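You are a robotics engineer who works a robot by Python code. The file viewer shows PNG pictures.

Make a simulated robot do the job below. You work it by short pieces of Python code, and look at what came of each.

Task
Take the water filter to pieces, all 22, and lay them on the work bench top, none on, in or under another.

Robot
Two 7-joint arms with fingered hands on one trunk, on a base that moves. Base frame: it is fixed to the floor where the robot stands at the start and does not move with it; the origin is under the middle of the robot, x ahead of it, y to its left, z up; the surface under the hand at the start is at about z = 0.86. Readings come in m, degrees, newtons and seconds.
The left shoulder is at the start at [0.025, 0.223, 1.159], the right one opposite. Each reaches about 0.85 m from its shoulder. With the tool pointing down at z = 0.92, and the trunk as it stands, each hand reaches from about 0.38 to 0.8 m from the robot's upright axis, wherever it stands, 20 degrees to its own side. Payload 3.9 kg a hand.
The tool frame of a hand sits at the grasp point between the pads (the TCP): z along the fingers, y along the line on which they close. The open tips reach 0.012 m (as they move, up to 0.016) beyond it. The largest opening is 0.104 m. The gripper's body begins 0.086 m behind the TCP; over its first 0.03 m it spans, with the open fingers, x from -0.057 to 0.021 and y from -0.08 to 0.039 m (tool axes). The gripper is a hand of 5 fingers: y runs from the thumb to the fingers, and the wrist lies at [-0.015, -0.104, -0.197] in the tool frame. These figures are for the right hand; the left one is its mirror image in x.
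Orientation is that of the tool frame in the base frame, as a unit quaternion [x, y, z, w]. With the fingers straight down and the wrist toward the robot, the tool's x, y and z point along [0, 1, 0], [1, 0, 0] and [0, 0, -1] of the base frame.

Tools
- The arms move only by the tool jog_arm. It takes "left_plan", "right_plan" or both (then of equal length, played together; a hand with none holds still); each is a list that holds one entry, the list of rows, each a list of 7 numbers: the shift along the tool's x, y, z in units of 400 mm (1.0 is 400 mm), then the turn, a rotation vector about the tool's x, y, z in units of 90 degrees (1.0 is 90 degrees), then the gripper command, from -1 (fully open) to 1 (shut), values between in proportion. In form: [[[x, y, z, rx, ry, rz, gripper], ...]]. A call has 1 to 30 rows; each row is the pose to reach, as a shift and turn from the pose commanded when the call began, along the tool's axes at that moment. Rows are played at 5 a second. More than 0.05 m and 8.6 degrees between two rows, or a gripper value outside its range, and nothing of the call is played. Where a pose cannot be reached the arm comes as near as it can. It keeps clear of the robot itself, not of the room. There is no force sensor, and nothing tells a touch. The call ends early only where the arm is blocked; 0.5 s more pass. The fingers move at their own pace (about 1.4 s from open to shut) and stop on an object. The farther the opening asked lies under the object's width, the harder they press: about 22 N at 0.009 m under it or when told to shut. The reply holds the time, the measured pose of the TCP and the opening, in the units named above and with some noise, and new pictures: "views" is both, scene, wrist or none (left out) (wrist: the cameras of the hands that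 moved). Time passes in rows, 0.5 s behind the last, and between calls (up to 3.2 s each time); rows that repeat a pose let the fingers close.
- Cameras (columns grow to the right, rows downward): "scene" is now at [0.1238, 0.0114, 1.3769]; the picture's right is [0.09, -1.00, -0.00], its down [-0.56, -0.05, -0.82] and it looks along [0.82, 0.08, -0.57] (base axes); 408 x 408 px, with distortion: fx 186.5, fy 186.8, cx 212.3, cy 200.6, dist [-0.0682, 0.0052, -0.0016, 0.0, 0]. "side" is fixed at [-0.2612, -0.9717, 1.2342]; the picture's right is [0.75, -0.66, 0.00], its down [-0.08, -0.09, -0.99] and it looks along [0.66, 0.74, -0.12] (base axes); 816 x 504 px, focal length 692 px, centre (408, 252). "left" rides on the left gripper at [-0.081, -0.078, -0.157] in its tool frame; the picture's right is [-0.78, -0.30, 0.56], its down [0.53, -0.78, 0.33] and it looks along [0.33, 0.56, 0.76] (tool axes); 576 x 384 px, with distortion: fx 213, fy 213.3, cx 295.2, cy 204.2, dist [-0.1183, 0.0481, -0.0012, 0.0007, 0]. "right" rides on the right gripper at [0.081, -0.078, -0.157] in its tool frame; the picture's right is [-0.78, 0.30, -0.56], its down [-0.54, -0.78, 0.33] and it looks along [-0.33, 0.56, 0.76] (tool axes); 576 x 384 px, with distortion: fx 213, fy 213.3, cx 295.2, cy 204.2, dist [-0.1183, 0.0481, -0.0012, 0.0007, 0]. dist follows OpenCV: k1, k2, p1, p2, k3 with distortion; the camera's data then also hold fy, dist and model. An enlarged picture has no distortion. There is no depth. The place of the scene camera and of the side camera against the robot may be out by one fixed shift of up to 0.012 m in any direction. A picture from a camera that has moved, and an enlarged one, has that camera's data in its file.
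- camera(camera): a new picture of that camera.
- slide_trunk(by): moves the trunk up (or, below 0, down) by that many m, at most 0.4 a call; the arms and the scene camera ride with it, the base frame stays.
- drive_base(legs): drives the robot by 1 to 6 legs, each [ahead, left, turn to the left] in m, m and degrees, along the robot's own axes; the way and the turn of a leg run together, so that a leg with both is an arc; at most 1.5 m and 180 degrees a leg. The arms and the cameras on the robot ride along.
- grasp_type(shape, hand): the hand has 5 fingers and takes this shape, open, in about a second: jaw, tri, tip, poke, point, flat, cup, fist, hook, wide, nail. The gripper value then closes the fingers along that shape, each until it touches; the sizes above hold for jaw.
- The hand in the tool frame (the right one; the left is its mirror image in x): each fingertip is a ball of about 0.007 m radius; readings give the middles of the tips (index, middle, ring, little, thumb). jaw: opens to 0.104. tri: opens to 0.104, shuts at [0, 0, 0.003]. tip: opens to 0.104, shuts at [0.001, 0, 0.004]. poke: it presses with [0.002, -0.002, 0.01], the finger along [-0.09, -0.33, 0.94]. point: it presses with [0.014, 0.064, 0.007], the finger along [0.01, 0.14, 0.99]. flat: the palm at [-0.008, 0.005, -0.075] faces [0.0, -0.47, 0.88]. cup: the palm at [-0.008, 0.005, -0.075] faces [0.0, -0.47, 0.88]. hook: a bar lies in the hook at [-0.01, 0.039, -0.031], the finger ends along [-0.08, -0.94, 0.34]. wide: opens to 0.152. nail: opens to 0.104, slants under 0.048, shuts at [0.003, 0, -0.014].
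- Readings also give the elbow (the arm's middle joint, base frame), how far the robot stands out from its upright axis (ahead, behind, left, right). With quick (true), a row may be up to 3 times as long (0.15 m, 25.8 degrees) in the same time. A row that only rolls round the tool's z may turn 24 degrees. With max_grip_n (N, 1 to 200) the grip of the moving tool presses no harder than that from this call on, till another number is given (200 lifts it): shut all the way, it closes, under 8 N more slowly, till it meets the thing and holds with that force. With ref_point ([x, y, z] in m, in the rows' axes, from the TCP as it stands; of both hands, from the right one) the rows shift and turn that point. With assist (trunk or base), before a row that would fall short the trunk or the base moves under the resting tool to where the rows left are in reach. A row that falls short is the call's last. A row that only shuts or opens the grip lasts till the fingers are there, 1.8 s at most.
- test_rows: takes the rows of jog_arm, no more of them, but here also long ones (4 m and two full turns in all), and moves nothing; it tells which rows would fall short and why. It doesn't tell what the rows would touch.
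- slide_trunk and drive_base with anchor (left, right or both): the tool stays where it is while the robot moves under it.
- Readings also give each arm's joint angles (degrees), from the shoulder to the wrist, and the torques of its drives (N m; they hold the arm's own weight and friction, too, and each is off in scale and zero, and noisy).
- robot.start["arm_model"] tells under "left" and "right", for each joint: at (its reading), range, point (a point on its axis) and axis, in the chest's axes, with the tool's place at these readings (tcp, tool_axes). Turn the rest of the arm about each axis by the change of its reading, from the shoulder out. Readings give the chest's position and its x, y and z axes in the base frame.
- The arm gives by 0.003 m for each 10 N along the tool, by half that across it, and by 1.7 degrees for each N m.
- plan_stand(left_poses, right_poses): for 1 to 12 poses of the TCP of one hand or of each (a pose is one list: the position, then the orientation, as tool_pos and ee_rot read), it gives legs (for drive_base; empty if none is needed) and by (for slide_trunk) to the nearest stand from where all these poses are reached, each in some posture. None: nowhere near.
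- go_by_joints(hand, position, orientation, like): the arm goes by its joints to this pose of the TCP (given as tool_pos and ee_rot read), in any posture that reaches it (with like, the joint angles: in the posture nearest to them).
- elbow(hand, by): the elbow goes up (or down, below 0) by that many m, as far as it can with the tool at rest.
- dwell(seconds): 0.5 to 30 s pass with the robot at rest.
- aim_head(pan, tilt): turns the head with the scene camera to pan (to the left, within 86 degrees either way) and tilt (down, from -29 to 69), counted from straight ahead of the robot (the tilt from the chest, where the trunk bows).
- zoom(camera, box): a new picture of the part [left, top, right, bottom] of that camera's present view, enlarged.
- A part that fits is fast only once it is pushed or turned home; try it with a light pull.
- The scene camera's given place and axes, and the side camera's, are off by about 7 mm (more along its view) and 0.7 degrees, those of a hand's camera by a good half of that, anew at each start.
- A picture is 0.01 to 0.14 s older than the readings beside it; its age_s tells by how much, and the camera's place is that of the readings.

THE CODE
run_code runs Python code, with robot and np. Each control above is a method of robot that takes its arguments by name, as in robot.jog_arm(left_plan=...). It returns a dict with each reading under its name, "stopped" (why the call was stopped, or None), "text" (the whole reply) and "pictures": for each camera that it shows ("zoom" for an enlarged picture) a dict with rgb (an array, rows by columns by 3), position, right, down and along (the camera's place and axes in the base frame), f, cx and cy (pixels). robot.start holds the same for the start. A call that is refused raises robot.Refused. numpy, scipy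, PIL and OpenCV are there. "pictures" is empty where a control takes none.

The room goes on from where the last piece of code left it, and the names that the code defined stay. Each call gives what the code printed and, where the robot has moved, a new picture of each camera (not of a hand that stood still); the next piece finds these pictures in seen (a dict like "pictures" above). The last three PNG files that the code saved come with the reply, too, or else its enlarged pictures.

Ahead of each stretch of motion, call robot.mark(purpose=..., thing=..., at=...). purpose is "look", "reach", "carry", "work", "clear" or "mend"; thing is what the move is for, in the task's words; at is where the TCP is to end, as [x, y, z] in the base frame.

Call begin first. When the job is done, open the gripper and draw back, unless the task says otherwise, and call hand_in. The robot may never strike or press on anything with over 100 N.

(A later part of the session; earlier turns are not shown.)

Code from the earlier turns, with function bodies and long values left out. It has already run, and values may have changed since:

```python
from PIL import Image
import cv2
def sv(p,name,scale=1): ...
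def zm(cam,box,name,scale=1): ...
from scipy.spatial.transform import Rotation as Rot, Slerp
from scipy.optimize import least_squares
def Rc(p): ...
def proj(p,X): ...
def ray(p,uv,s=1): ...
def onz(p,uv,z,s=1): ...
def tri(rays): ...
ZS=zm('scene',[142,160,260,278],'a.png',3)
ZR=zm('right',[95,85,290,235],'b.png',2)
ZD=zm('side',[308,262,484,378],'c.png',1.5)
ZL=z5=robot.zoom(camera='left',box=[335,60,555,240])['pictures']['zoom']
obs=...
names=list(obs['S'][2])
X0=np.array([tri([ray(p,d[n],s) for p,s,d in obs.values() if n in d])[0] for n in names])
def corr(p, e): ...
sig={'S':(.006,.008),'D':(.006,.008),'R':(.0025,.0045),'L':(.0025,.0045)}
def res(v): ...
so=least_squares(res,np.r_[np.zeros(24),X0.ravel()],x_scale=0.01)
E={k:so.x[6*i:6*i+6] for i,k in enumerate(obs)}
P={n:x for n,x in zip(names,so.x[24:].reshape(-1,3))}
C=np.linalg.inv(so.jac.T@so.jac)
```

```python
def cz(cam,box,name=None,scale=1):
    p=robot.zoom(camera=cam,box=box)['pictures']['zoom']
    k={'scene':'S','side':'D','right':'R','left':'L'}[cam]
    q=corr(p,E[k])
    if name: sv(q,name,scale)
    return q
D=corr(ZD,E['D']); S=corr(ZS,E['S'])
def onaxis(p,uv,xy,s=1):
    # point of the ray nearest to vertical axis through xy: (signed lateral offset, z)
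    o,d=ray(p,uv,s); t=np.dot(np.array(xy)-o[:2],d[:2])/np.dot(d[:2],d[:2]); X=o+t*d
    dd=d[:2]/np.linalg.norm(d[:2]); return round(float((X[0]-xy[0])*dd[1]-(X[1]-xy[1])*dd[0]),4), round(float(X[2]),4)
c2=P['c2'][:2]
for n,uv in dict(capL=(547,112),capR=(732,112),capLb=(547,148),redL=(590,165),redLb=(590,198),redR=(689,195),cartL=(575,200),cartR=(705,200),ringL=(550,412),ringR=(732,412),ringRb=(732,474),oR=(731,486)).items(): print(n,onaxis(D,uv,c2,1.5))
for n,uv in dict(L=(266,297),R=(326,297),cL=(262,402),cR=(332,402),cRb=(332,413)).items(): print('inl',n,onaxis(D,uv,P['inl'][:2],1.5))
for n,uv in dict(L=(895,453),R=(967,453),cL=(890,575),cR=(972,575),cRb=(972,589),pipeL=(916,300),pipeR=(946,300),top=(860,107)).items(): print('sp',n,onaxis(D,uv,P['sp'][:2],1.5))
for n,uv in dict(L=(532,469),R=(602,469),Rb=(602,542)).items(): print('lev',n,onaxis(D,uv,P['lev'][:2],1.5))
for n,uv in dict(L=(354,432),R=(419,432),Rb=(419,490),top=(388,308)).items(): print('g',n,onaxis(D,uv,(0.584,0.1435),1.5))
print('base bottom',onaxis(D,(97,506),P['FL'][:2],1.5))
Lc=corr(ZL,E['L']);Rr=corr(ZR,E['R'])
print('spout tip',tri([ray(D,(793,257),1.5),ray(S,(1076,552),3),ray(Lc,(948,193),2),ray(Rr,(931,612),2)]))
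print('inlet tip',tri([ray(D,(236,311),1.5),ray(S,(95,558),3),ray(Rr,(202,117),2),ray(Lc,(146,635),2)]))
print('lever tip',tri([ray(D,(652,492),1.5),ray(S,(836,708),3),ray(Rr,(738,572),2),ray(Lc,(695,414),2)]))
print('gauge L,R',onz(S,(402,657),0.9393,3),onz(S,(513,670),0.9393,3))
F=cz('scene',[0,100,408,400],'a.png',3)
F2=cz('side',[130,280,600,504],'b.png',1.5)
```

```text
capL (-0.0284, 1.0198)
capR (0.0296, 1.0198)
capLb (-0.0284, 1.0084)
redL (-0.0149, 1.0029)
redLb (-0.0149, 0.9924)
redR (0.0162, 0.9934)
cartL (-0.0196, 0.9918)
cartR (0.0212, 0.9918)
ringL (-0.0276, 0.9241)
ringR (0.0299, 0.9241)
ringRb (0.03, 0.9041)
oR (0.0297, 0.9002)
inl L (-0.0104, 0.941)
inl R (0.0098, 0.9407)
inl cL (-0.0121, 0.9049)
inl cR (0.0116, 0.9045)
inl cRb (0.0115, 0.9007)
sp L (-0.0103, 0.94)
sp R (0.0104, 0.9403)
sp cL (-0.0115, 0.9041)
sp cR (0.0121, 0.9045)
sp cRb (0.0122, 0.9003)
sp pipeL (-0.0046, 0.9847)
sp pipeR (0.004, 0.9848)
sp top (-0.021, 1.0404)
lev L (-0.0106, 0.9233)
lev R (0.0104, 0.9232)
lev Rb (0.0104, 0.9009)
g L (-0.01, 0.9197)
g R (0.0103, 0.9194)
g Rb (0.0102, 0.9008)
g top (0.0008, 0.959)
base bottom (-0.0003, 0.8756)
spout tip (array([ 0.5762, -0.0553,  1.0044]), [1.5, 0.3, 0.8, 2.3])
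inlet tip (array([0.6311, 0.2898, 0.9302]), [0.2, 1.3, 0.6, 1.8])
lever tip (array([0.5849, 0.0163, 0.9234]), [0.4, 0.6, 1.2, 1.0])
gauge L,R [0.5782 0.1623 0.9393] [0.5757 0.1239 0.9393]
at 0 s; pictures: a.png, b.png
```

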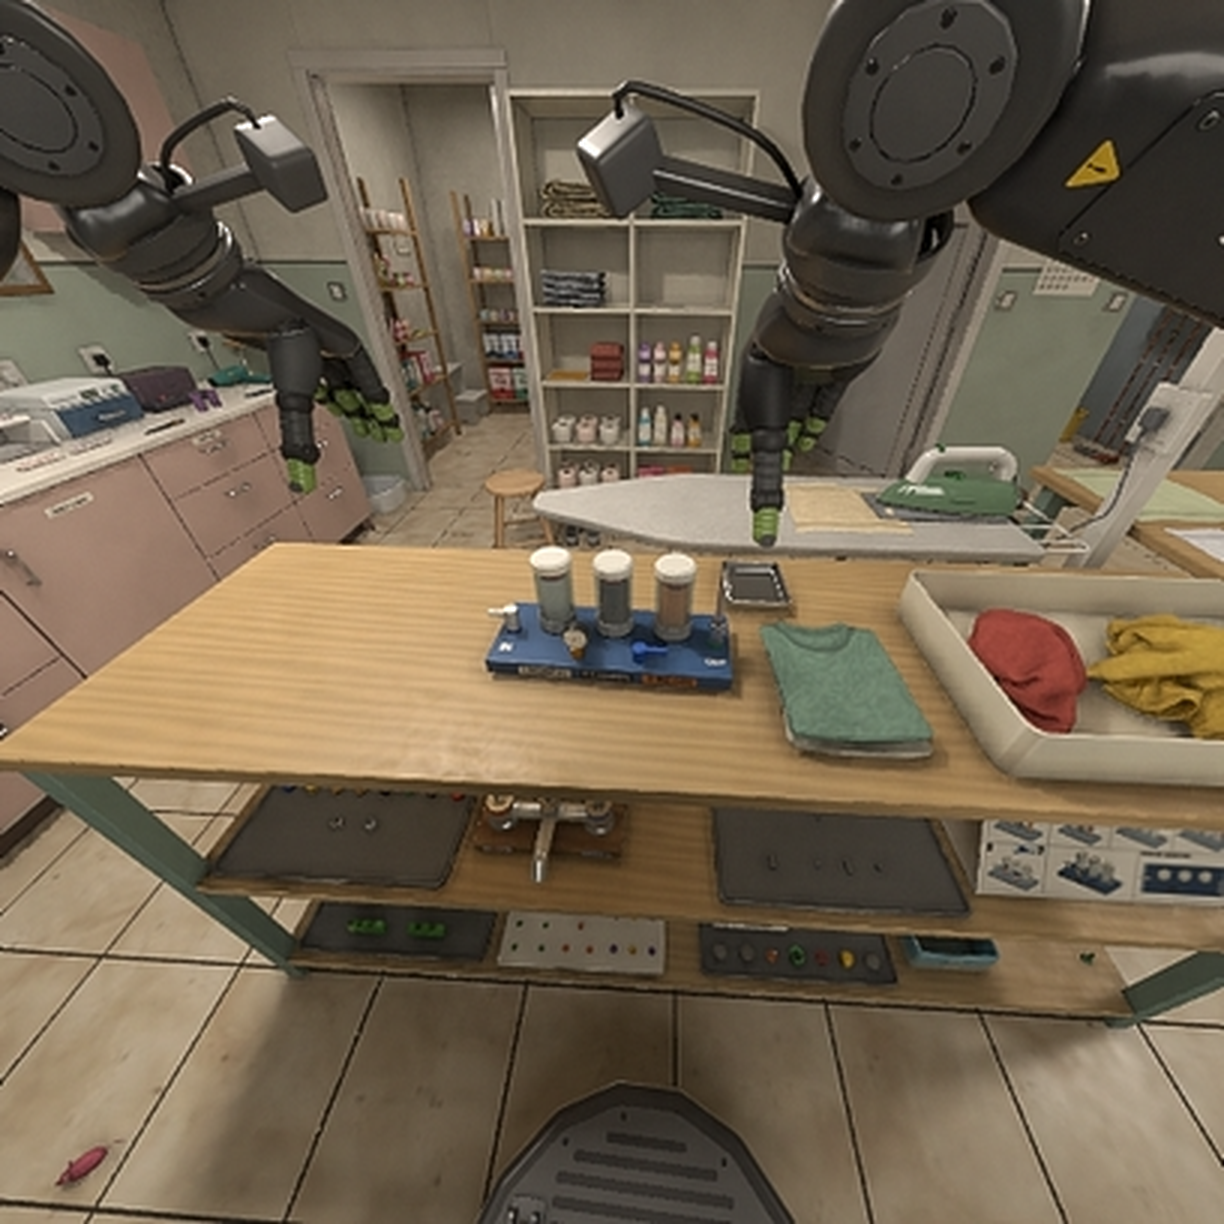

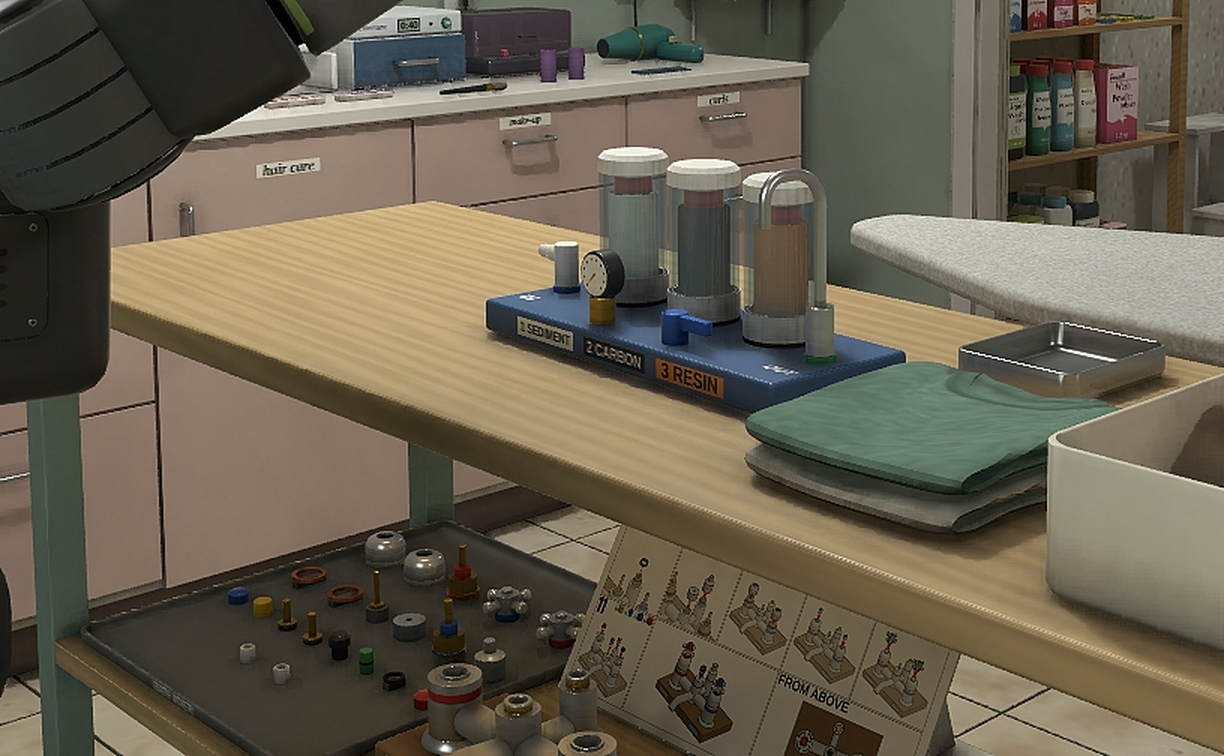

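```python
print('BL corner',tri([ray(F,(275,543),3),ray(F2,(436,201),1.5)]))
print('tray',tri([ray(F,(726,606),3),ray(F2,(961,388),1.5)]))
for z in (0.86,0.87):
  print(z)
  for n,uv in dict(BL=(275,543),FLe=(0,760),F1=(500,782),F2=(900,802),sh1=(762,627),sh2=(795,752),tr=(724,608),B=(880,559)).items(): print(n,onz(F,uv,z,3))
  print('side front edge',onz(F2,(112,304),z,1.5),onz(F2,(700,510),z,1.5),onz(F2,(1224,690),z,1.5))
z1=cz('side',[310,315,370,365],'a.png',1.5)
z2=cz('side',[355,325,455,385],'b.png',1.5)
print(robot.start['text'])
```

```text
BL corner (array([0.8825, 0.8635, 0.8713]), [2.3, 2.3])
tray (array([ 0.7586, -0.0798,  0.8662]), [4.6, 4.6])
0.86
BL [0.8963 0.8818 0.86  ]
FLe [0.3717 0.8222 0.86  ]
F1 [0.4049 0.202  0.86  ]
F2 [ 0.4268 -0.2619  0.86  ]
sh1 [ 0.722  -0.1405  0.86  ]
sh2 [ 0.4814 -0.1535  0.86  ]
tr [ 0.7676 -0.0791  0.86  ]
B [ 0.9675 -0.4115  0.86  ]
side front edge [0.3897 0.6315 0.86  ] [ 0.4319 -0.1524  0.86  ] [ 0.4545 -0.5072  0.86  ]
0.87
BL [0.8809 0.8646 0.87  ]
FLe [0.3666 0.8062 0.87  ]
F1 [0.3992 0.1982 0.87  ]
F2 [ 0.4206 -0.2566  0.87  ]
sh1 [ 0.71   -0.1376  0.87  ]
sh2 [ 0.4741 -0.1503  0.87  ]
tr [ 0.7547 -0.0774  0.87  ]
B [ 0.9507 -0.4033  0.87  ]
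side front edge [0.3721 0.5885 0.87  ] [ 0.4132 -0.1743  0.87  ] [ 0.4352 -0.5195  0.87  ]
time_s: 0.0
left_tool_pos: [0.4692, 0.2872, 1.2299]
left_ee_rot: [0.707, 0.707, -0.002, 0.0]
left_width: 0.1036
left_shape: jaw
left_fingertips: [[-0.0058, 0.058, 0.0034], [0.0109, 0.0596, 0.004], [0.0284, 0.0599, 0.0004], [0.0426, 0.0565, -0.0188], [-0.0005, -0.059, 0.0016]]
left_joint angles: [113.7, 55.1, -66.0, 99.0, 82.5, -101.9, 41.3]
left_joint torques: [13.12, -2.83, 6.26, -1.74, -0.47, 0.54, 0.0]
left_elbow: [0.2114, 0.4803, 1.2368]
right_tool_pos: [0.4335, -0.047, 1.2258]
right_ee_rot: [0.708, 0.707, 0.001, -0.001]
right_width: 0.1038
right_shape: jaw
right_fingertips: [[0.0056, 0.0586, 0.0027], [-0.0112, 0.0586, 0.0038], [-0.0281, 0.0588, 0.0007], [-0.043, 0.0573, -0.019], [-0.0005, -0.0584, 0.0024]]
right_joint angles: [124.3, 25.1, -77.8, 100.4, -93.2, 100.6, -105.5]
right_joint torques: [11.77, -0.24, 5.02, -2.42, -0.73, -0.2, 0.2]
right_elbow: [0.2825, -0.3459, 1.3208]
trunk travel left (down, up): [-0.275, 0.116]
robot x, y, heading: [0.001, -0.0004, 0.3]
stands out: [0.545, 0.381, 0.558, 0.409]
chest position: [-0.0144, 0.0018, 1.1599]
chest axes: [[0.9987, -0.0001, -0.0515], [0.0, 1.0, -0.0011], [0.0515, 0.0011, 0.9987]]
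head pan, tilt: [5.3, 31.6]
at 0 s; pictures: a.png, b.png
```

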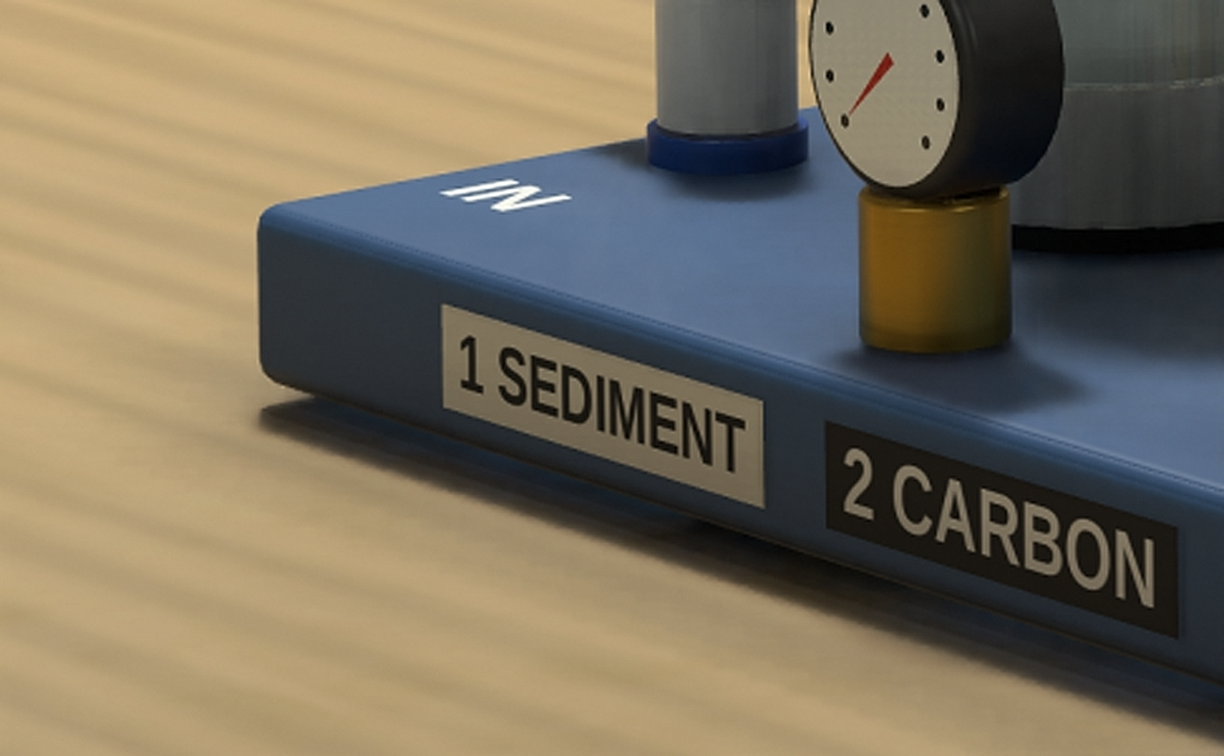

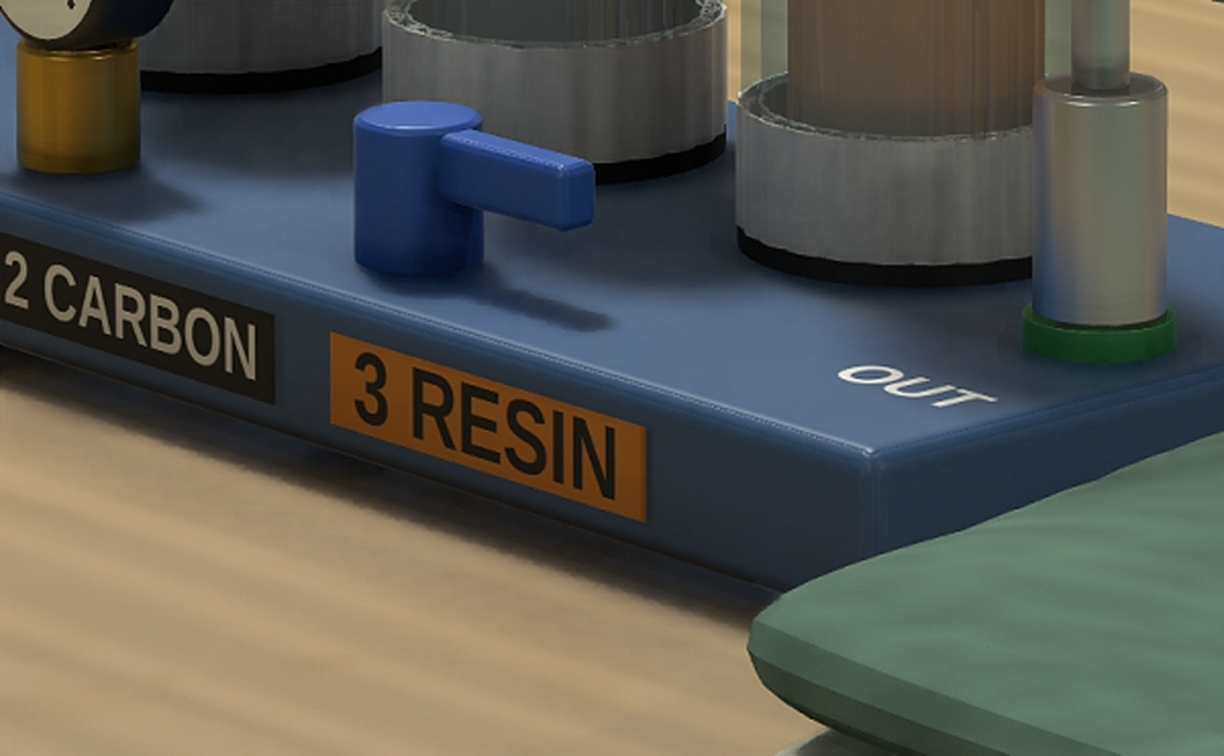

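```python
R0=Rot.from_matrix(np.array([[0,1,0],[1,0,0],[0,0,-1.]]).T)
def ori(yaw=0,rollx=0,pitchy=0): return Rot.from_euler('z',yaw,degrees=True)*Rot.from_euler('x',rollx,degrees=True)*Rot.from_euler('y',pitchy,degrees=True)*R0
last=robot.start
cmd={h:dict(p=np.array(last[h+'_tool_pos'],float),R=Rot.from_quat(last[h+'_ee_rot']),w=0.104) for h in ('left','right')}
def gv(w): return float(np.clip(1-2*w/0.104,-1,1))
def W(p=None,R=None,w=None,v=0.22,r=0.0): return dict(p=None if p is None else np.array(p,float),R=R,w=w,v=v,r=r)
def plan(h,wps,start=None,acc=0.45):
    s=start or cmd[h]; K=[dict(p=s['p'],R=s['R'],w=s['w'],r=0,v=0)]
    for q in wps:
        q=dict(q)
        for k in 'pRw':
            if q[k] is None: q[k]=K[-1][k]
        K.append(q)
    n=len(K)-1; Ls=[np.linalg.norm(K[i+1]['p']-K[i]['p']) for i in range(n)]
    def lin(u):
        i=min(int(u),n-1); t=u-i; return K[i]['p']*(1-t)+K[i+1]['p']*t
    def pose(u):
        i=min(int(u),n-1); t=u-i; p=lin(u); j=int(round(u))
        if 0<j<n and K[j]['r']>0 and Ls[j-1]>1e-6 and Ls[j]>1e-6:
            a=min(K[j]['r']/Ls[j-1],.5); b=min(K[j]['r']/Ls[j],.5)
            if j-a<u<j+b:
                tt=.5*(u-(j-a))/a if u<j else .5+.5*(u-j)/b
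                p=(1-tt)**2*lin(j-a)+2*tt*(1-tt)*K[j]['p']+tt**2*lin(j+b)
        rv=(K[i]['R'].inv()*K[i+1]['R']).as_rotvec()
        return p,K[i]['R']*Rot.from_rotvec(rv*t),K[i]['w']*(1-t)+K[i+1]['w']*t
    us=np.linspace(0,n,n*100+1); ps=[pose(u) for u in us]
    ds=np.array([max(np.linalg.norm(b[0]-a[0]),(a[1].inv()*b[1]).magnitude()*0.335,1e-7) for a,b in zip(ps,ps[1:])])
    v=np.array([K[min(int(u),n-1)+1]['v'] for u in us],float); v[0]=v[-1]=0.015
    for i in range(len(ds)): v[i+1]=min(v[i+1],np.sqrt(v[i]**2+2*acc*ds[i]))
    for i in range(len(ds))[::-1]: v[i]=min(v[i],np.sqrt(v[i+1]**2+2*acc*ds[i]))
    T=np.r_[0,np.cumsum(2*ds/(v[1:]+v[:-1]))]; N=max(1,int(np.ceil(T[-1]/0.2)))
    return [pose(float(np.interp(T[-1]*k/N,T,us))) for k in range(1,N+1)]
def rel(h,rows):
    c=cmd[h]; return [[*map(float,c['R'].inv().apply(p-c['p'])/0.4),*map(float,(c['R'].inv()*R).as_rotvec()/(np.pi/2)),gv(w)] for p,R,w in rows]
LOG=[]
def rep(r,hs):
    for h in hs:
        p=np.array(r[h+'_tool_pos']); e=(Rot.from_quat(r[h+'_ee_rot'])*cmd[h]['R'].inv()).as_rotvec(degrees=True)
        print(h,'t',r['time_s'],'pos',p,'err mm',np.round((p-cmd[h]['p'])*1000,1),'deg',np.round(e,1),'w',r[h+'_width'],'q',r[h+'_joint angles'],'tq',r[h+'_joint torques'])
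def go(left=None,right=None,quiet=False,**kw):
    global last
    pl={h:list(x) for h,x in (('left',left),('right',right)) if x}
    N=max(map(len,pl.values()))
    for x in pl.values(): x+= [x[-1]]*(N-len(x))
    for a in range(0,N,30):
        r=robot.jog_arm(**{h+'_plan':[rel(h,x[a:a+30])] for h,x in pl.items()},**kw); last=r
        for h,x in pl.items():
            p,R,w=x[a:a+30][-1]; cmd[h]=dict(p=np.array(p),R=R,w=w)
        LOG.append(r['text'])
        if r['stopped']: print('STOPPED',r['stopped']); print(r['text']); raise RuntimeError('stopped')
    if not quiet: rep(r,pl)
    return r
def test(h,poses):
    r=robot.test_rows(**{h+'_plan':[rel(h,[(np.array(p,float),R,0.05) for p,R in poses])]}); print(r['text'])
test('left',[((0.649,0.1875,1.08),R0),((0.649,0.1875,1.0),R0),((0.649,0.1875,1.14),R0),((0.70,0.58,1.14),R0),((0.70,0.58,0.97),R0),((0.649,0.01,1.14),R0),((0.649,0.01,0.9),R0),((0.46,0.4,0.875),R0),((0.46,0.2,0.875),R0),((0.55,0.6,0.875),R0),((0.75,0.4,0.875),R0)])
test('right',[((0.63,-0.054,1.0),ori(0,55)),((0.63,-0.054,0.928),ori(0,55)),((0.5,-0.054,1.0),ori(0,0)),((0.49,-0.054,0.88),ori(0,-35)),((0.46,0.1,0.88),R0),((0.65,0.1,0.9),R0),((0.45,-0.08,0.875),R0)])
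```

```text
left hand would fall short: row 4, 5, 6, 11 (row 4: the arm is stretched; short by 0.127 m and 0.0 degrees; the last pose is in reach with the trunk moved by -0.1 m; with assist the robot looks for a place from which the rows are in reach)
left fingertips at the last pose, as now bent (base frame): [[0.807, 0.393, 0.874], [0.808, 0.41, 0.873], [0.809, 0.427, 0.877], [0.806, 0.442, 0.896], [0.69, 0.399, 0.875]]
every row is in reach
right fingertips at the last pose, as now bent (base frame): [[0.507, -0.075, 0.873], [0.508, -0.092, 0.872], [0.508, -0.109, 0.876], [0.506, -0.124, 0.895], [0.39, -0.082, 0.874]]
at 0 s; pictures: scene, side
```

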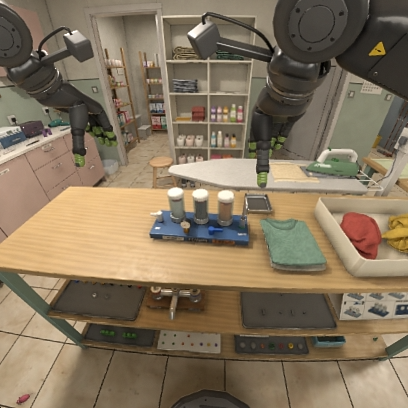

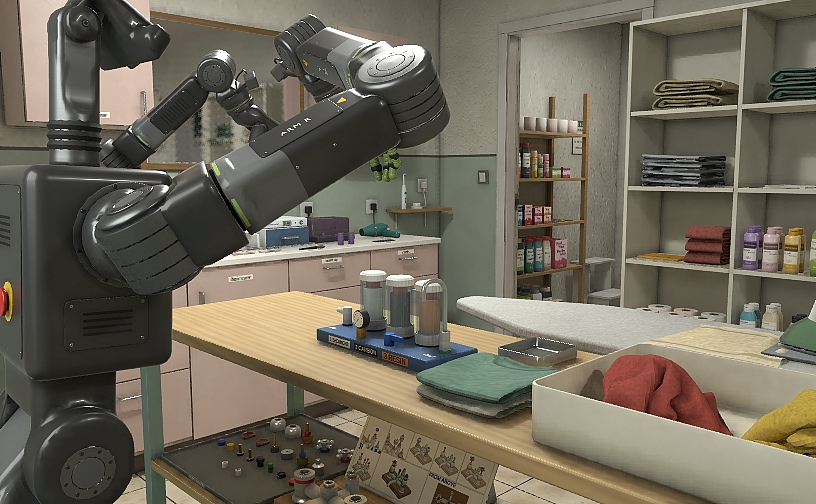

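```python
AM=robot.start['arm_model']
def fk(h,q,rd=None,full=False):
    rd=rd or last; m=AM[h]; Rm=np.eye(3); t=np.zeros(3); pts=[]
    for i in range(7):
        a=np.array(m['axis'][i]); a/=np.linalg.norm(a); pt=np.array(m['point'][i])
        pts.append(Rm@pt+t)
        Ri=Rot.from_rotvec(a*np.radians(q[i]-m['at'][i])).as_matrix()
        t=t+Rm@(pt-Ri@pt); Rm=Rm@Ri
    Cx=np.array(rd['chest axes']).T; c=np.array(rd['chest position'])
    p=c+Cx@(Rm@np.array(m['tcp'])+t); R=Cx@Rm@np.array(m['tool_axes']).T
    if full: return p,R,[c+Cx@x for x in pts]
    return p,R
for h in cmd: print(fk(h,last[h+'_joint angles'],full=True))
def t1(h,poses):
    s=robot.test_rows(**{h+'_plan':[rel(h,[(np.array(p,float),R,0.05) for p,R in poses])]})['text']
    return s.split('\n')[0][:200]
for p,yaw in [((0.649,0.0105,1.12),0),((0.649,0.0105,1.12),-20),((0.649,0.0105,1.10),-20),((0.649,0.099,1.13),0),((0.62,0.56,1.0),20),((0.66,0.5,1.0),20),((0.66,0.5,0.88),20),((0.70,0.4,1.0),15),((0.72,0.35,0.88),10),((0.55,0.65,0.88),30),((0.45,0.7,0.88),40),((0.62,0.58,0.88),30)]:
    print('L',p,yaw,t1('left',[(p,ori(yaw))]))
for p,yaw in [((0.649,0.0105,1.13),0),((0.649,0.0105,1.13),20),((0.649,0.099,1.13),20),((0.649,0.099,0.9),0),((0.48,0.25,0.88),20)]:
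    print('R',p,yaw,t1('right',[(p,ori(yaw))]))
```

```text
(array([0.4676, 0.2865, 1.23  ]), array([[-0.0016,  1.    , -0.0021],
       [ 1.    ,  0.0016, -0.0011],
       [-0.0011, -0.0021, -1.    ]]), [array([0.0242, 0.1541, 1.1584]), array([0.0242, 0.2236, 1.1585]), array([0.0768, 0.3042, 1.1784]), array([0.2106, 0.4818, 1.238 ]), array([0.2678, 0.4341, 1.3028]), array([0.3635, 0.3015, 1.4275]), array([0.3966, 0.3015, 1.3835])])
(array([ 0.4329, -0.0476,  1.2265]), array([[ 0.0007,  1.    , -0.0013],
       [ 1.    , -0.0008, -0.0002],
       [-0.0002, -0.0013, -1.    ]]), [array([ 0.0242, -0.153 ,  1.1585]), array([ 0.0242, -0.2225,  1.1585]), array([ 0.1001, -0.2642,  1.2049]), array([ 0.2822, -0.3438,  1.321 ]), array([ 0.3081, -0.2573,  1.3613]), array([ 0.3287, -0.0625,  1.4239]), array([ 0.3617, -0.0625,  1.38  ])])
L (0.649, 0.0105, 1.12) 0 every row is in reach
L (0.649, 0.0105, 1.12) -20 every row is in reach
L (0.649, 0.0105, 1.1) -20 every row is in reach
L (0.649, 0.099, 1.13) 0 every row is in reach
L (0.62, 0.56, 1.0) 20 every row is in reach
L (0.66, 0.5, 1.0) 20 every row is in reach
L (0.66, 0.5, 0.88) 20 every row is in reach
L (0.7, 0.4, 1.0) 15 every row is in reach
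L (0.72, 0.35, 0.88) 10 every row is in reach
L (0.55, 0.65, 0.88) 30 every row is in reach
L (0.45, 0.7, 0.88) 40 every row is in reach
L (0.62, 0.58, 0.88) 30 every row is in reach
R (0.649, 0.0105, 1.13) 0 every row is in reach
R (0.649, 0.0105, 1.13) 20 every row is in reach
R (0.649, 0.099, 1.13) 20 every row is in reach
R (0.649, 0.099, 0.9) 0 every row is in reach
R (0.48, 0.25, 0.88) 20 every row is in reach
at 0 s; pictures: scene, side
```

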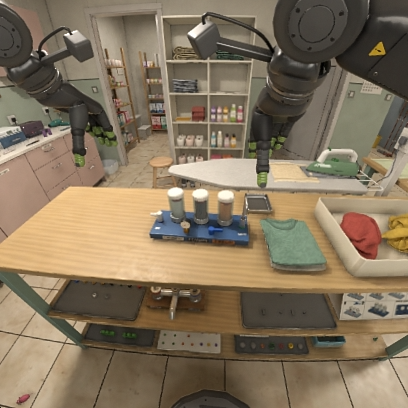

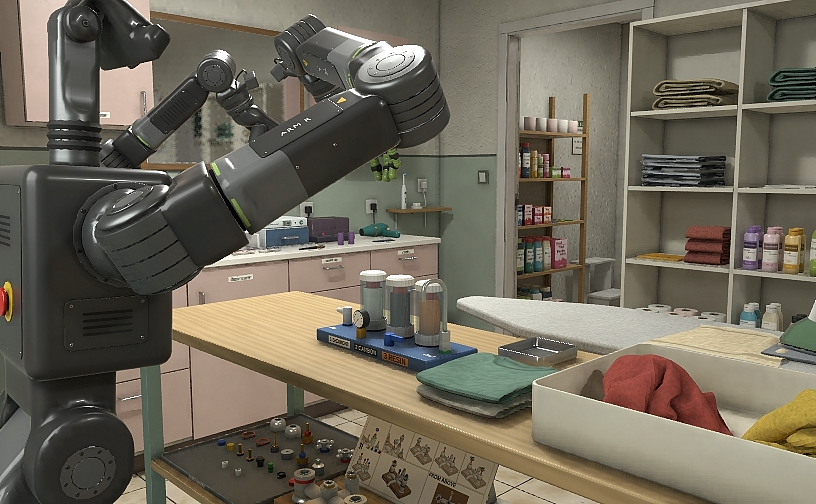

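```python
COL={1:np.array([0.6495,0.1876]),2:np.array([0.6493,0.099]),3:np.array([0.649,0.0105])}
robot.mark(purpose='reach',thing='sediment housing of the water filter',at=[0.6495,0.1855,1.005])
r=robot.grasp_type(shape='tri',hand='left'); print(r['left_fingertips'],r['left_width'])
r=go(left=plan('left',[W((0.6495,0.1855,1.13),w=0.09,r=0.06),W((0.6495,0.1855,1.06))]))
print(r['left_fingertips'],r['chest position'],r['trunk travel left (down, up)'])
A1=cz('left',[150,80,450,330],'a.png',2)
A2=cz('side',[300,180,480,340],'b.png',1.5)
A3=cz('scene',[130,130,230,230],'c.png',2); rA=r
```

```text
[[-0.0088, 0.0582, 0.0028], [0.0093, 0.0592, 0.0047], [0.0247, -0.0086, -0.0504], [0.0357, -0.0099, -0.0552], [-0.0005, -0.059, 0.0016]] 0.102
left t 4.0 pos [0.6474 0.1843 1.0609] err mm [-2.1 -1.2  0.9] deg [0.  0.  0.1] w 0.0934 q [97.0, 32.0, -77.6, 73.8, 64.9, -77.0, 41.8] tq [20.13, 0.21, 7.36, -0.28, -0.46, 0.47, -0.07]
[[-0.008, 0.0474, 0.0061], [0.0089, 0.0518, 0.0037], [0.0259, -0.007, -0.0567], [0.037, -0.0083, -0.062], [-0.0001, -0.0533, 0.0021]] [-0.0134, -0.0002, 1.1589] [-0.275, 0.116]
at 4 s; pictures: scene, left, side, a.png, b.png, c.png
```

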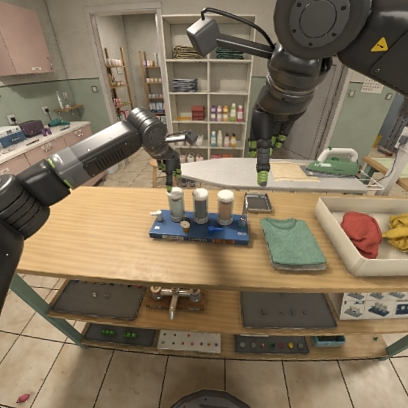

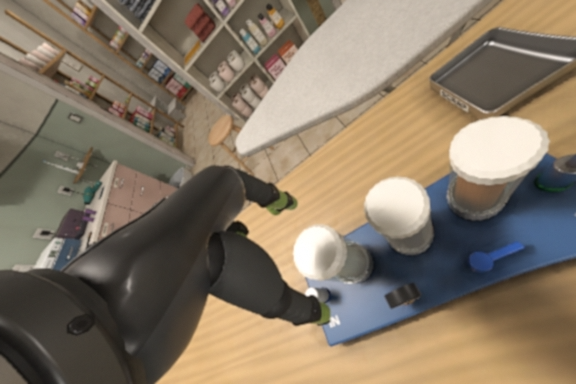

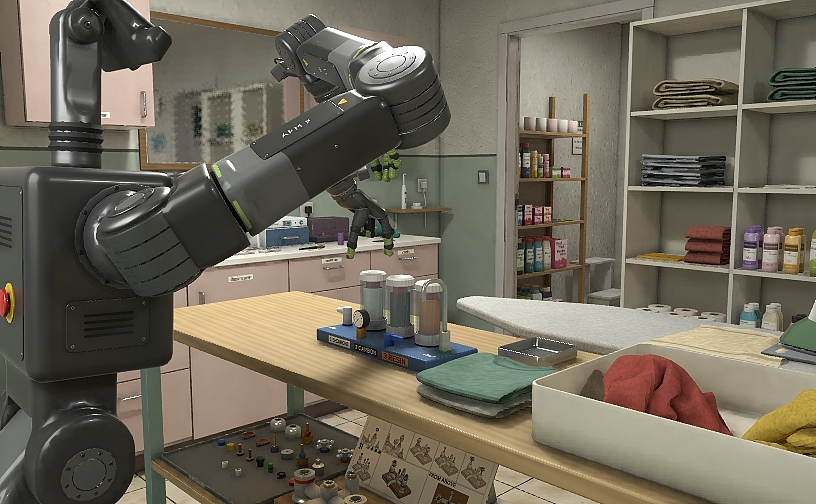

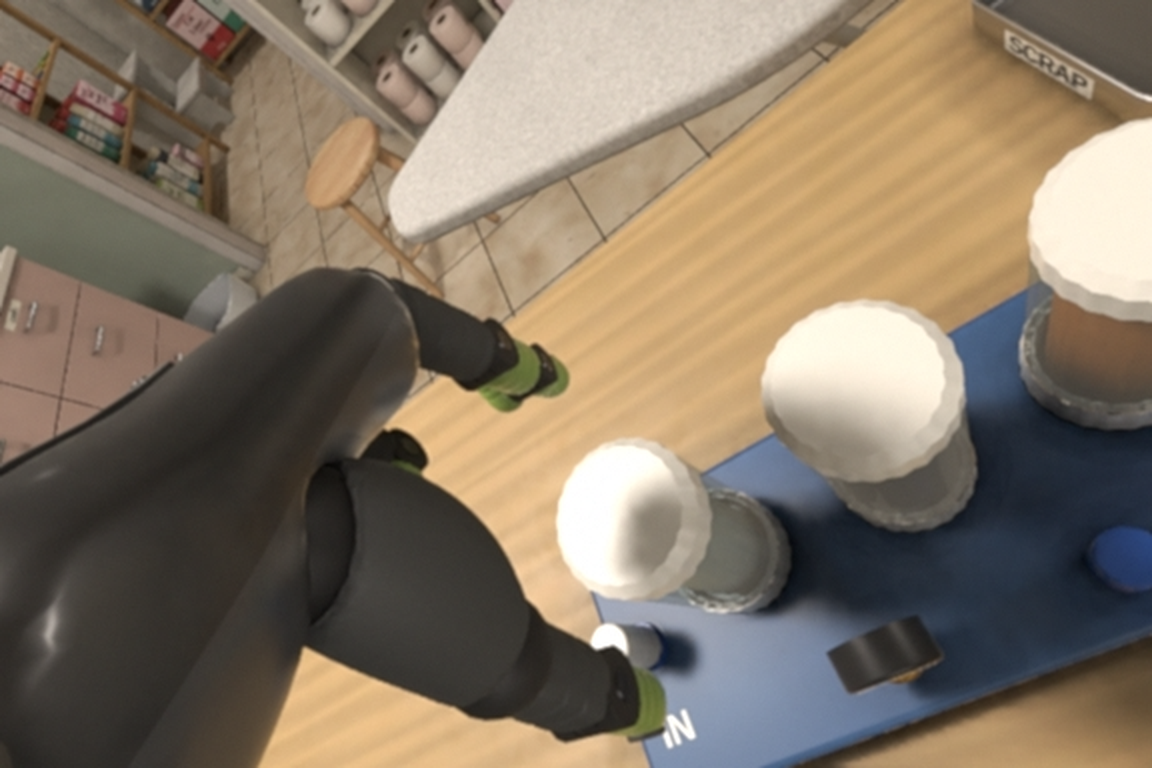

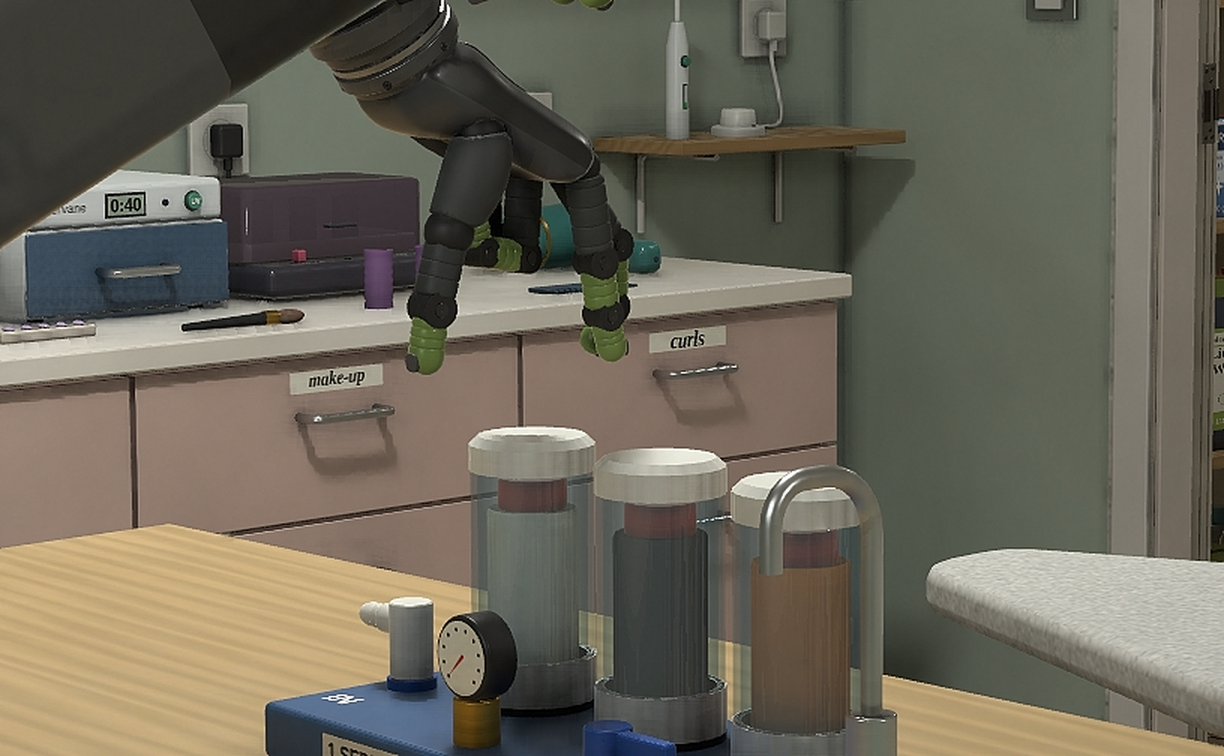

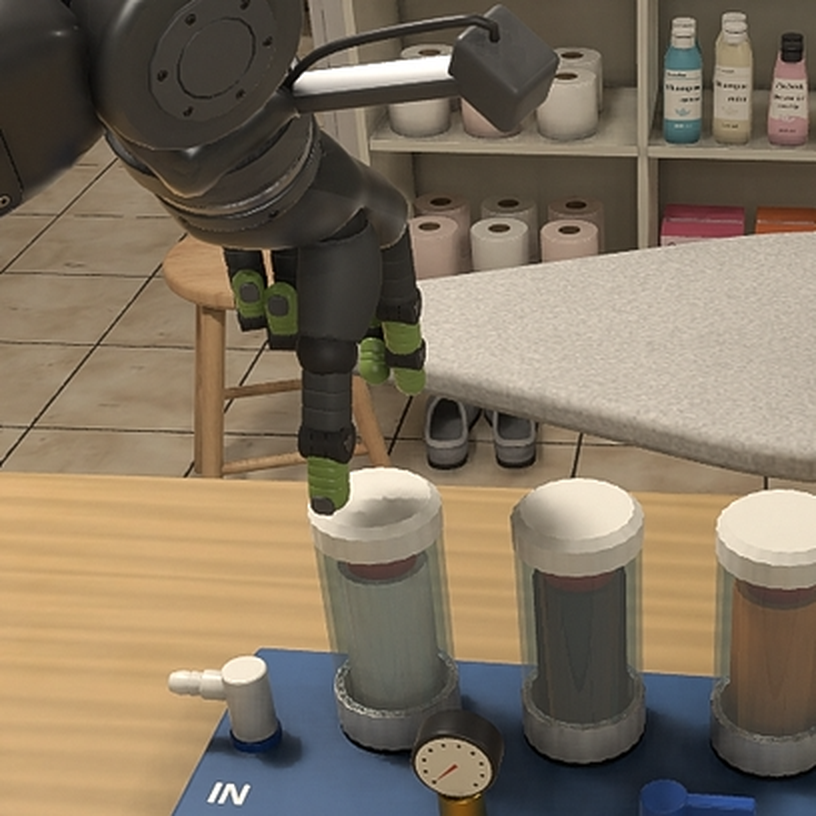

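```python
def tips(r,h):
    return np.array(r[h+'_tool_pos'])+Rot.from_quat(r[h+'_ee_rot']).apply(np.array(r[h+'_fingertips']))
def circ(c,z,rad,n=48):
    a=np.linspace(0,2*np.pi,n+1); return np.c_[c[0]+rad*np.cos(a),c[1]+rad*np.sin(a),np.full(n+1,z)]
def over(p,name,s=2,balls=[],lines=[],pts=[],crop=None):
    im=cv2.resize(np.asarray(p['rgb']).astype(np.uint8),None,fx=s,fy=s,interpolation=cv2.INTER_CUBIC)
    for b in balls:
        uv=proj(p,b)[0]*s; d=np.dot(b-p['position'],p['along'])
        cv2.circle(im,tuple(int(round(x*16-8)) for x in uv),int(0.007*p['f']*s/d*16),(255,0,255),1,cv2.LINE_AA,4)
    for l in lines: cv2.polylines(im,[np.round(proj(p,l)*s*16-8).astype(np.int32)],False,(255,0,0),1,cv2.LINE_AA,4)
    for b in pts: cv2.drawMarker(im,tuple(int(round(x-.5)) for x in proj(p,b)[0]*s),(255,0,0),cv2.MARKER_CROSS,10,1)
    if crop: im=im[crop[1]:crop[3],crop[0]:crop[2]]
    Image.fromarray(im).save(name)
T=tips(rA,'left'); print(T)
ln=[circ(COL[i],1.020,0.029) for i in COL]+[circ(COL[i],1.0254,0.024) for i in COL]+[circ(P['lev'],0.9238,0.0105),circ(P['inl'],0.9413,0.01)]
over(A1,'a.png',2,T[[0,1,4]],ln,[P['IN']])
A2b=cz('side',[335,225,415,290]); over(A2b,'b.png',1.5,T[[0,1,4]],ln)
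A3b=cz('scene',[150,160,200,210]); over(A3b,'c.png',2,T[[0,1,4]],ln)
```

```text
[[0.6948 0.1763 1.0547]
 [0.6992 0.1933 1.057 ]
 [0.6405 0.2104 1.1175]
 [0.6392 0.2215 1.1228]
 [0.5941 0.1841 1.059 ]]
at 4 s; pictures: a.png, b.png, c.png
```

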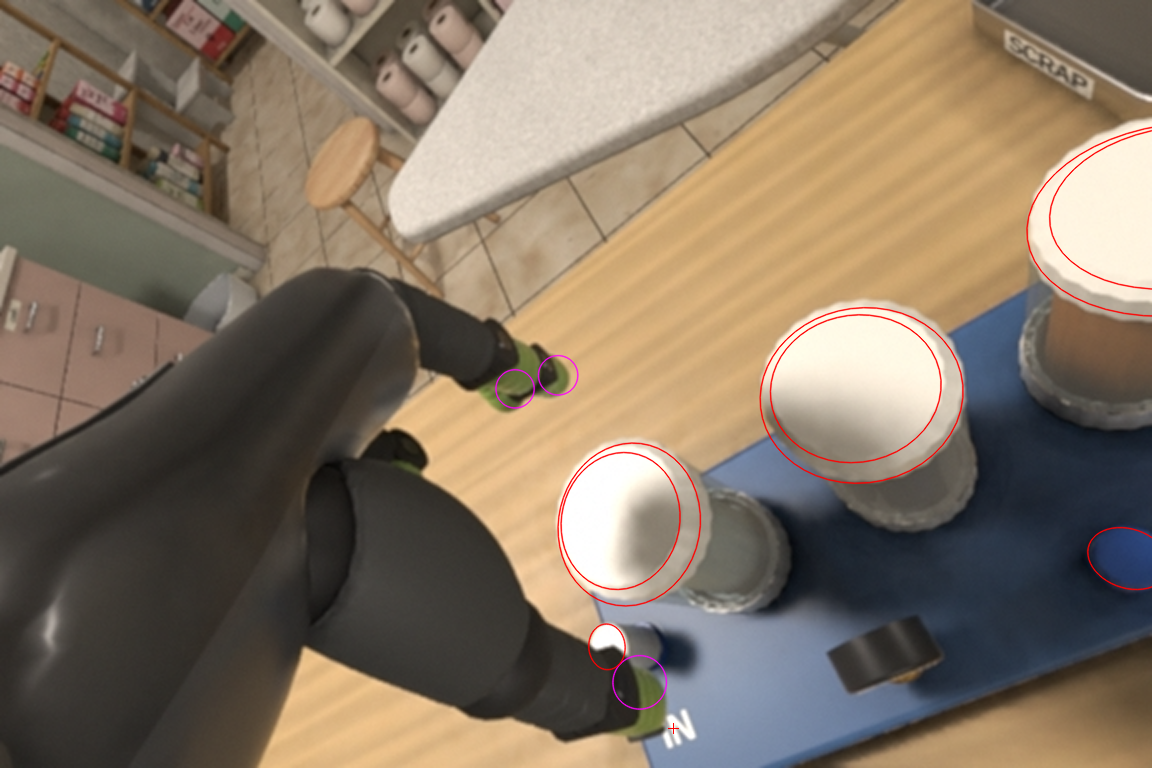

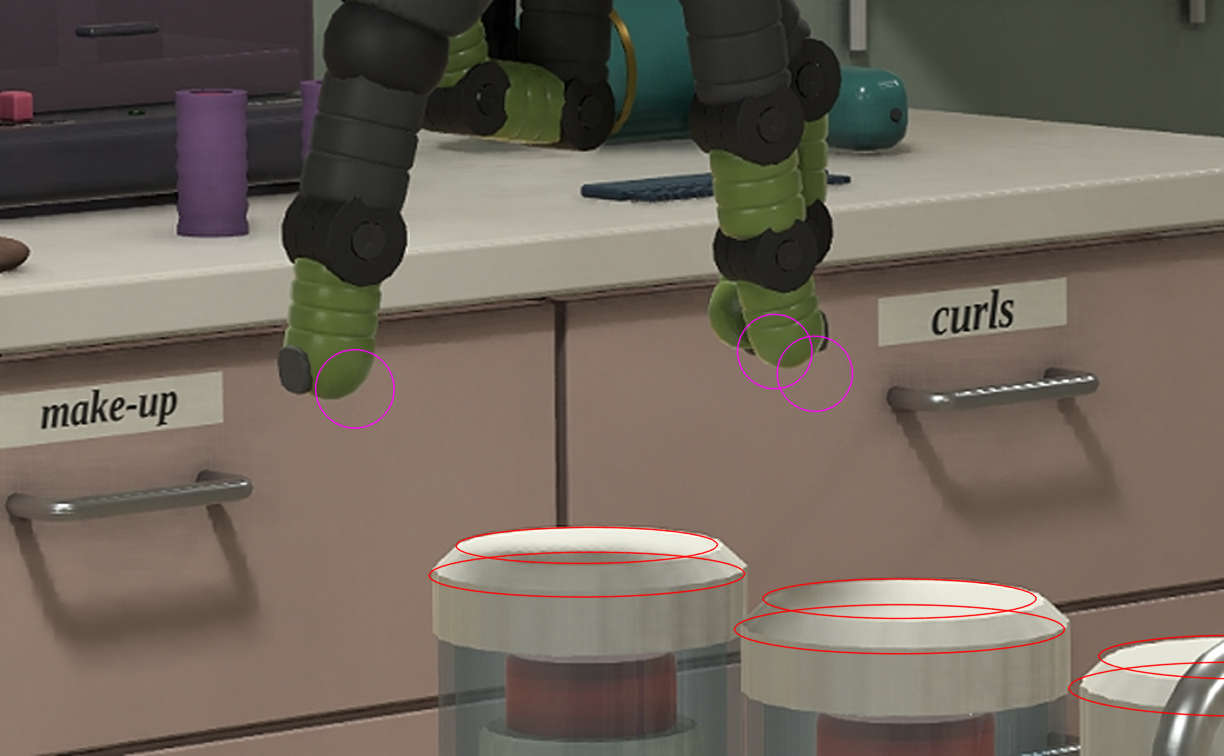

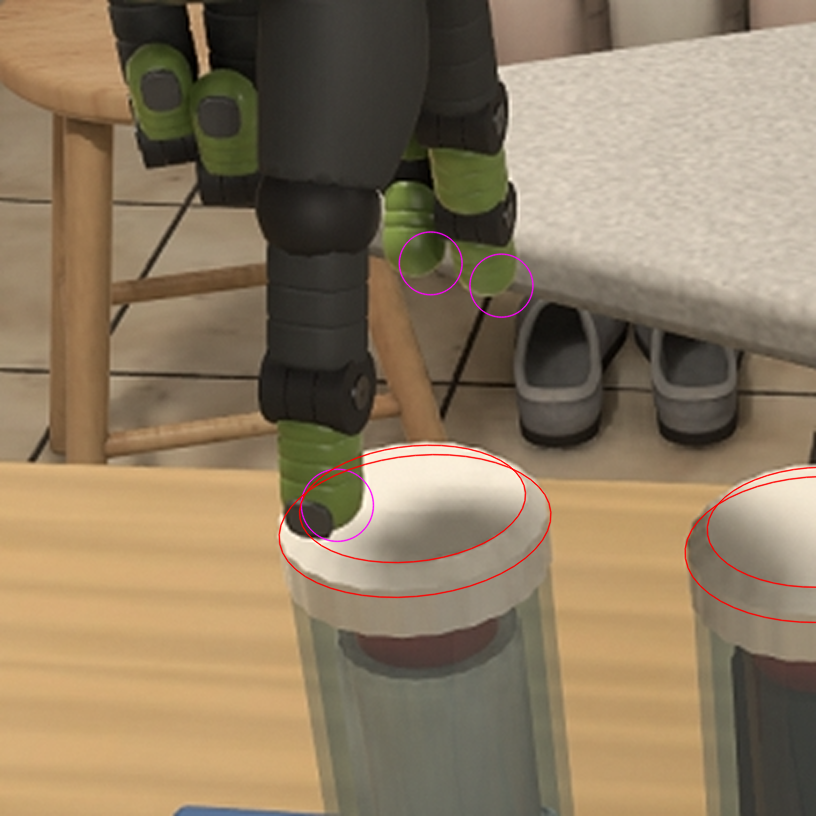

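```python
def uncorr(q,e):
    p=dict(q); R=Rot.from_rotvec(e[3:]).as_matrix()@Rc(q); p['right'],p['down'],p['along']=R; p['position']=np.array(q['position'])-e[:3]@R; return p
OB=[]
for k,(p,s,d) in obs.items():
    for n,uv in d.items(): OB.append((k,p,s,n,uv,1.5))
def add(k,q,s,d,sg):
    p=uncorr(q,E[k]); p.pop('rgb',None)
    for n,uv in d: OB.append((k,p,s,n,uv,sg))
add('L',A1,2,[('IN',(678,728)),('c1',(624,516)),('c2',(858,383))],2.0)
add('L',A1,2,[(T[0],(549,375)),(T[1],(503,392))],4)
add('L',A1,2,[(T[4],(638,708))],12)
add('D',A2b,1.5,[(T[4],(332,357)),(T[0],(783,330)),(T[1],(745,315))],7)
add('S',A3b,2,[(T[4],(322,495)),(T[0],(485,265)),(T[1],(414,247))],6)
keys=['S','R','L','D']
sig={'S':(.008,.008),'D':(.008,.008),'R':(.0025,.0045),'L':(.0025,.0045)}
def BA(show=True):
    global E,P
    nm=list(P)
    def res(v):
        X=v[24:].reshape(-1,3); out=[]; cache={}
        for k,p,s,n,uv,sg in OB:
            i=keys.index(k)
            if id(p) not in cache: cache[id(p)]=corr(p,v[6*i:6*i+6])
            out+=list((proj(cache[id(p)],X[nm.index(n)] if isinstance(n,str) else n)[0]*s-uv)/sg)
        for i,k in enumerate(keys): out+=list(v[6*i:6*i+3]/sig[k][0])+list(v[6*i+3:6*i+6]/sig[k][1])
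        g=lambda n:X[nm.index(n)]
        out+=[(g('c1')[2]-g('c2')[2])/.0003,(g('c3')[2]-g('c2')[2])/.0003,(g('IN')[2]-g('OUT')[2])/.0003,(g('FL')[2]-g('BL')[2])/.0007,(g('FR')[2]-g('BR')[2])/.0007]
        return np.array(out)
    so=least_squares(res,np.r_[np.concatenate([E[k] for k in keys]),np.array([P[n] for n in nm]).ravel()],x_scale=0.01,loss='soft_l1',f_scale=2)
    E={k:so.x[6*i:6*i+6] for i,k in enumerate(keys)}; P={n:x for n,x in zip(nm,so.x[24:].reshape(-1,3))}
    if show:
        print(so.cost,E)
        for n in P: print(n,P[n])
    return so
so=BA(); print(np.round(so.fun[2*(len(OB)-12):2*len(OB)].reshape(-1,2).T,1))
```

```text
39.695336944780564 {'S': array([ 0.003 ,  0.0176, -0.0043, -0.0018,  0.0055, -0.0082]), 'R': array([ 0.003 ,  0.0018,  0.0025, -0.0034, -0.0054, -0.0022]), 'L': array([-0.0009, -0.0016,  0.0078,  0.0057,  0.0071,  0.0047]), 'D': array([-0.0047,  0.0056, -0.0008,  0.0033, -0.0011,  0.0007])}
c1 [0.6533 0.1853 1.0188]
c2 [0.6527 0.0959 1.0187]
c3 [0.6514 0.0071 1.0188]
inl [0.6334 0.2509 0.9343]
lev [0.5866 0.0518 0.9169]
FL [0.5652 0.2716 0.8925]
FR [ 0.5643 -0.0787  0.8928]
BL [0.7012 0.2722 0.8925]
BR [ 0.6997 -0.0791  0.8927]
IN [0.5937 0.2516 0.8933]
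OUT [ 0.5928 -0.058   0.8933]
gf [0.5793 0.1411 0.9325]
sp [ 0.632  -0.0577  0.9339]
[[-0.1 -0.5 -0.5  0.6  1.1 -0.2 -0.1  1.   0.7 -0.5 -0.2 -0.2]
 [-0.3 -0.2 -0.1  1.   0.2 -0.9 -0.4  1.2  0.2 -1.6  0.4 -0.3]]
at 4 s; pictures: none, as the robot has not moved
```

```python
COL={1:np.array([0.6530,0.1853]),2:np.array([0.6525,0.096]),3:np.array([0.6518,0.007])}
ZB=0.893; ZT=0.862
robot.mark(purpose='reach',thing='sediment housing of the water filter',at=[0.653,0.1853,1.0])
r=go(left=plan('left',[W((0.6545,0.1860,1.0),w=0.08,v=0.12)]))
print(r['left_fingertips'])
def grip(h,w,**kw):
    c=cmd[h]; r=go(**{h:[(c['p'],c['R'],w)]},**kw); print('tips',r[h+'_fingertips']); return r
r=grip('left',0.0,max_grip_n=22)
robot.mark(purpose='work',thing='sediment housing of the water filter',at=[0.653,0.1853,1.008])
r=go(left=plan('left',[W(cmd['left']['p']+[0,0,0.008],v=0.02)])); print(r['left_fingertips'])
B1=cz('side',[330,240,450,360],'a.png',1.5)
```

```text
left t 5.4 pos [0.6541 0.1847 1.0014] err mm [-0.4 -1.3  1.4] deg [0.1 0.1 0.1] w 0.0823 q [91.2, 32.6, -78.5, 74.7, 61.0, -72.1, 43.6] tq [19.91, 0.79, 7.41, 0.47, -0.47, 0.58, -0.06]
[[-0.008, 0.0474, 0.0061], [0.0087, 0.0445, 0.0034], [0.0259, -0.007, -0.0567], [0.0355, -0.0089, -0.0631], [0.0003, -0.0418, 0.0044]]
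left t 7.3 pos [0.6523 0.1857 1.0019] err mm [-2.2 -0.3  1.9] deg [-0.   0.2 -0. ] w 0.0634 q [91.2, 32.7, -78.5, 74.9, 61.1, -72.1, 43.5] tq [20.51, 0.55, 7.63, -0.24, -1.0, 1.16, 0.11]
tips [[-0.0077, 0.043, 0.0068], [0.0086, 0.0371, 0.0037], [0.0251, -0.0072, -0.0579], [0.0368, -0.0088, -0.0637], [-0.0013, -0.0295, 0.0031]]
left t 8.4 pos [0.6531 0.1859 1.0027] err mm [-1.4 -0.1 -5.3] deg [ 0.2  0.5 -0.2] w 0.058 q [91.4, 32.6, -78.4, 74.6, 61.4, -72.6, 43.1] tq [25.46, 0.58, 10.73, 0.45, -1.5, 1.66, 0.14]
[[-0.0083, 0.0386, 0.0075], [0.0086, 0.0384, 0.0039], [0.0251, -0.0061, -0.0652], [0.0366, -0.0062, -0.07], [-0.0015, -0.0277, 0.0028]]
at 8 s; pictures: scene, left, side, a.png
```

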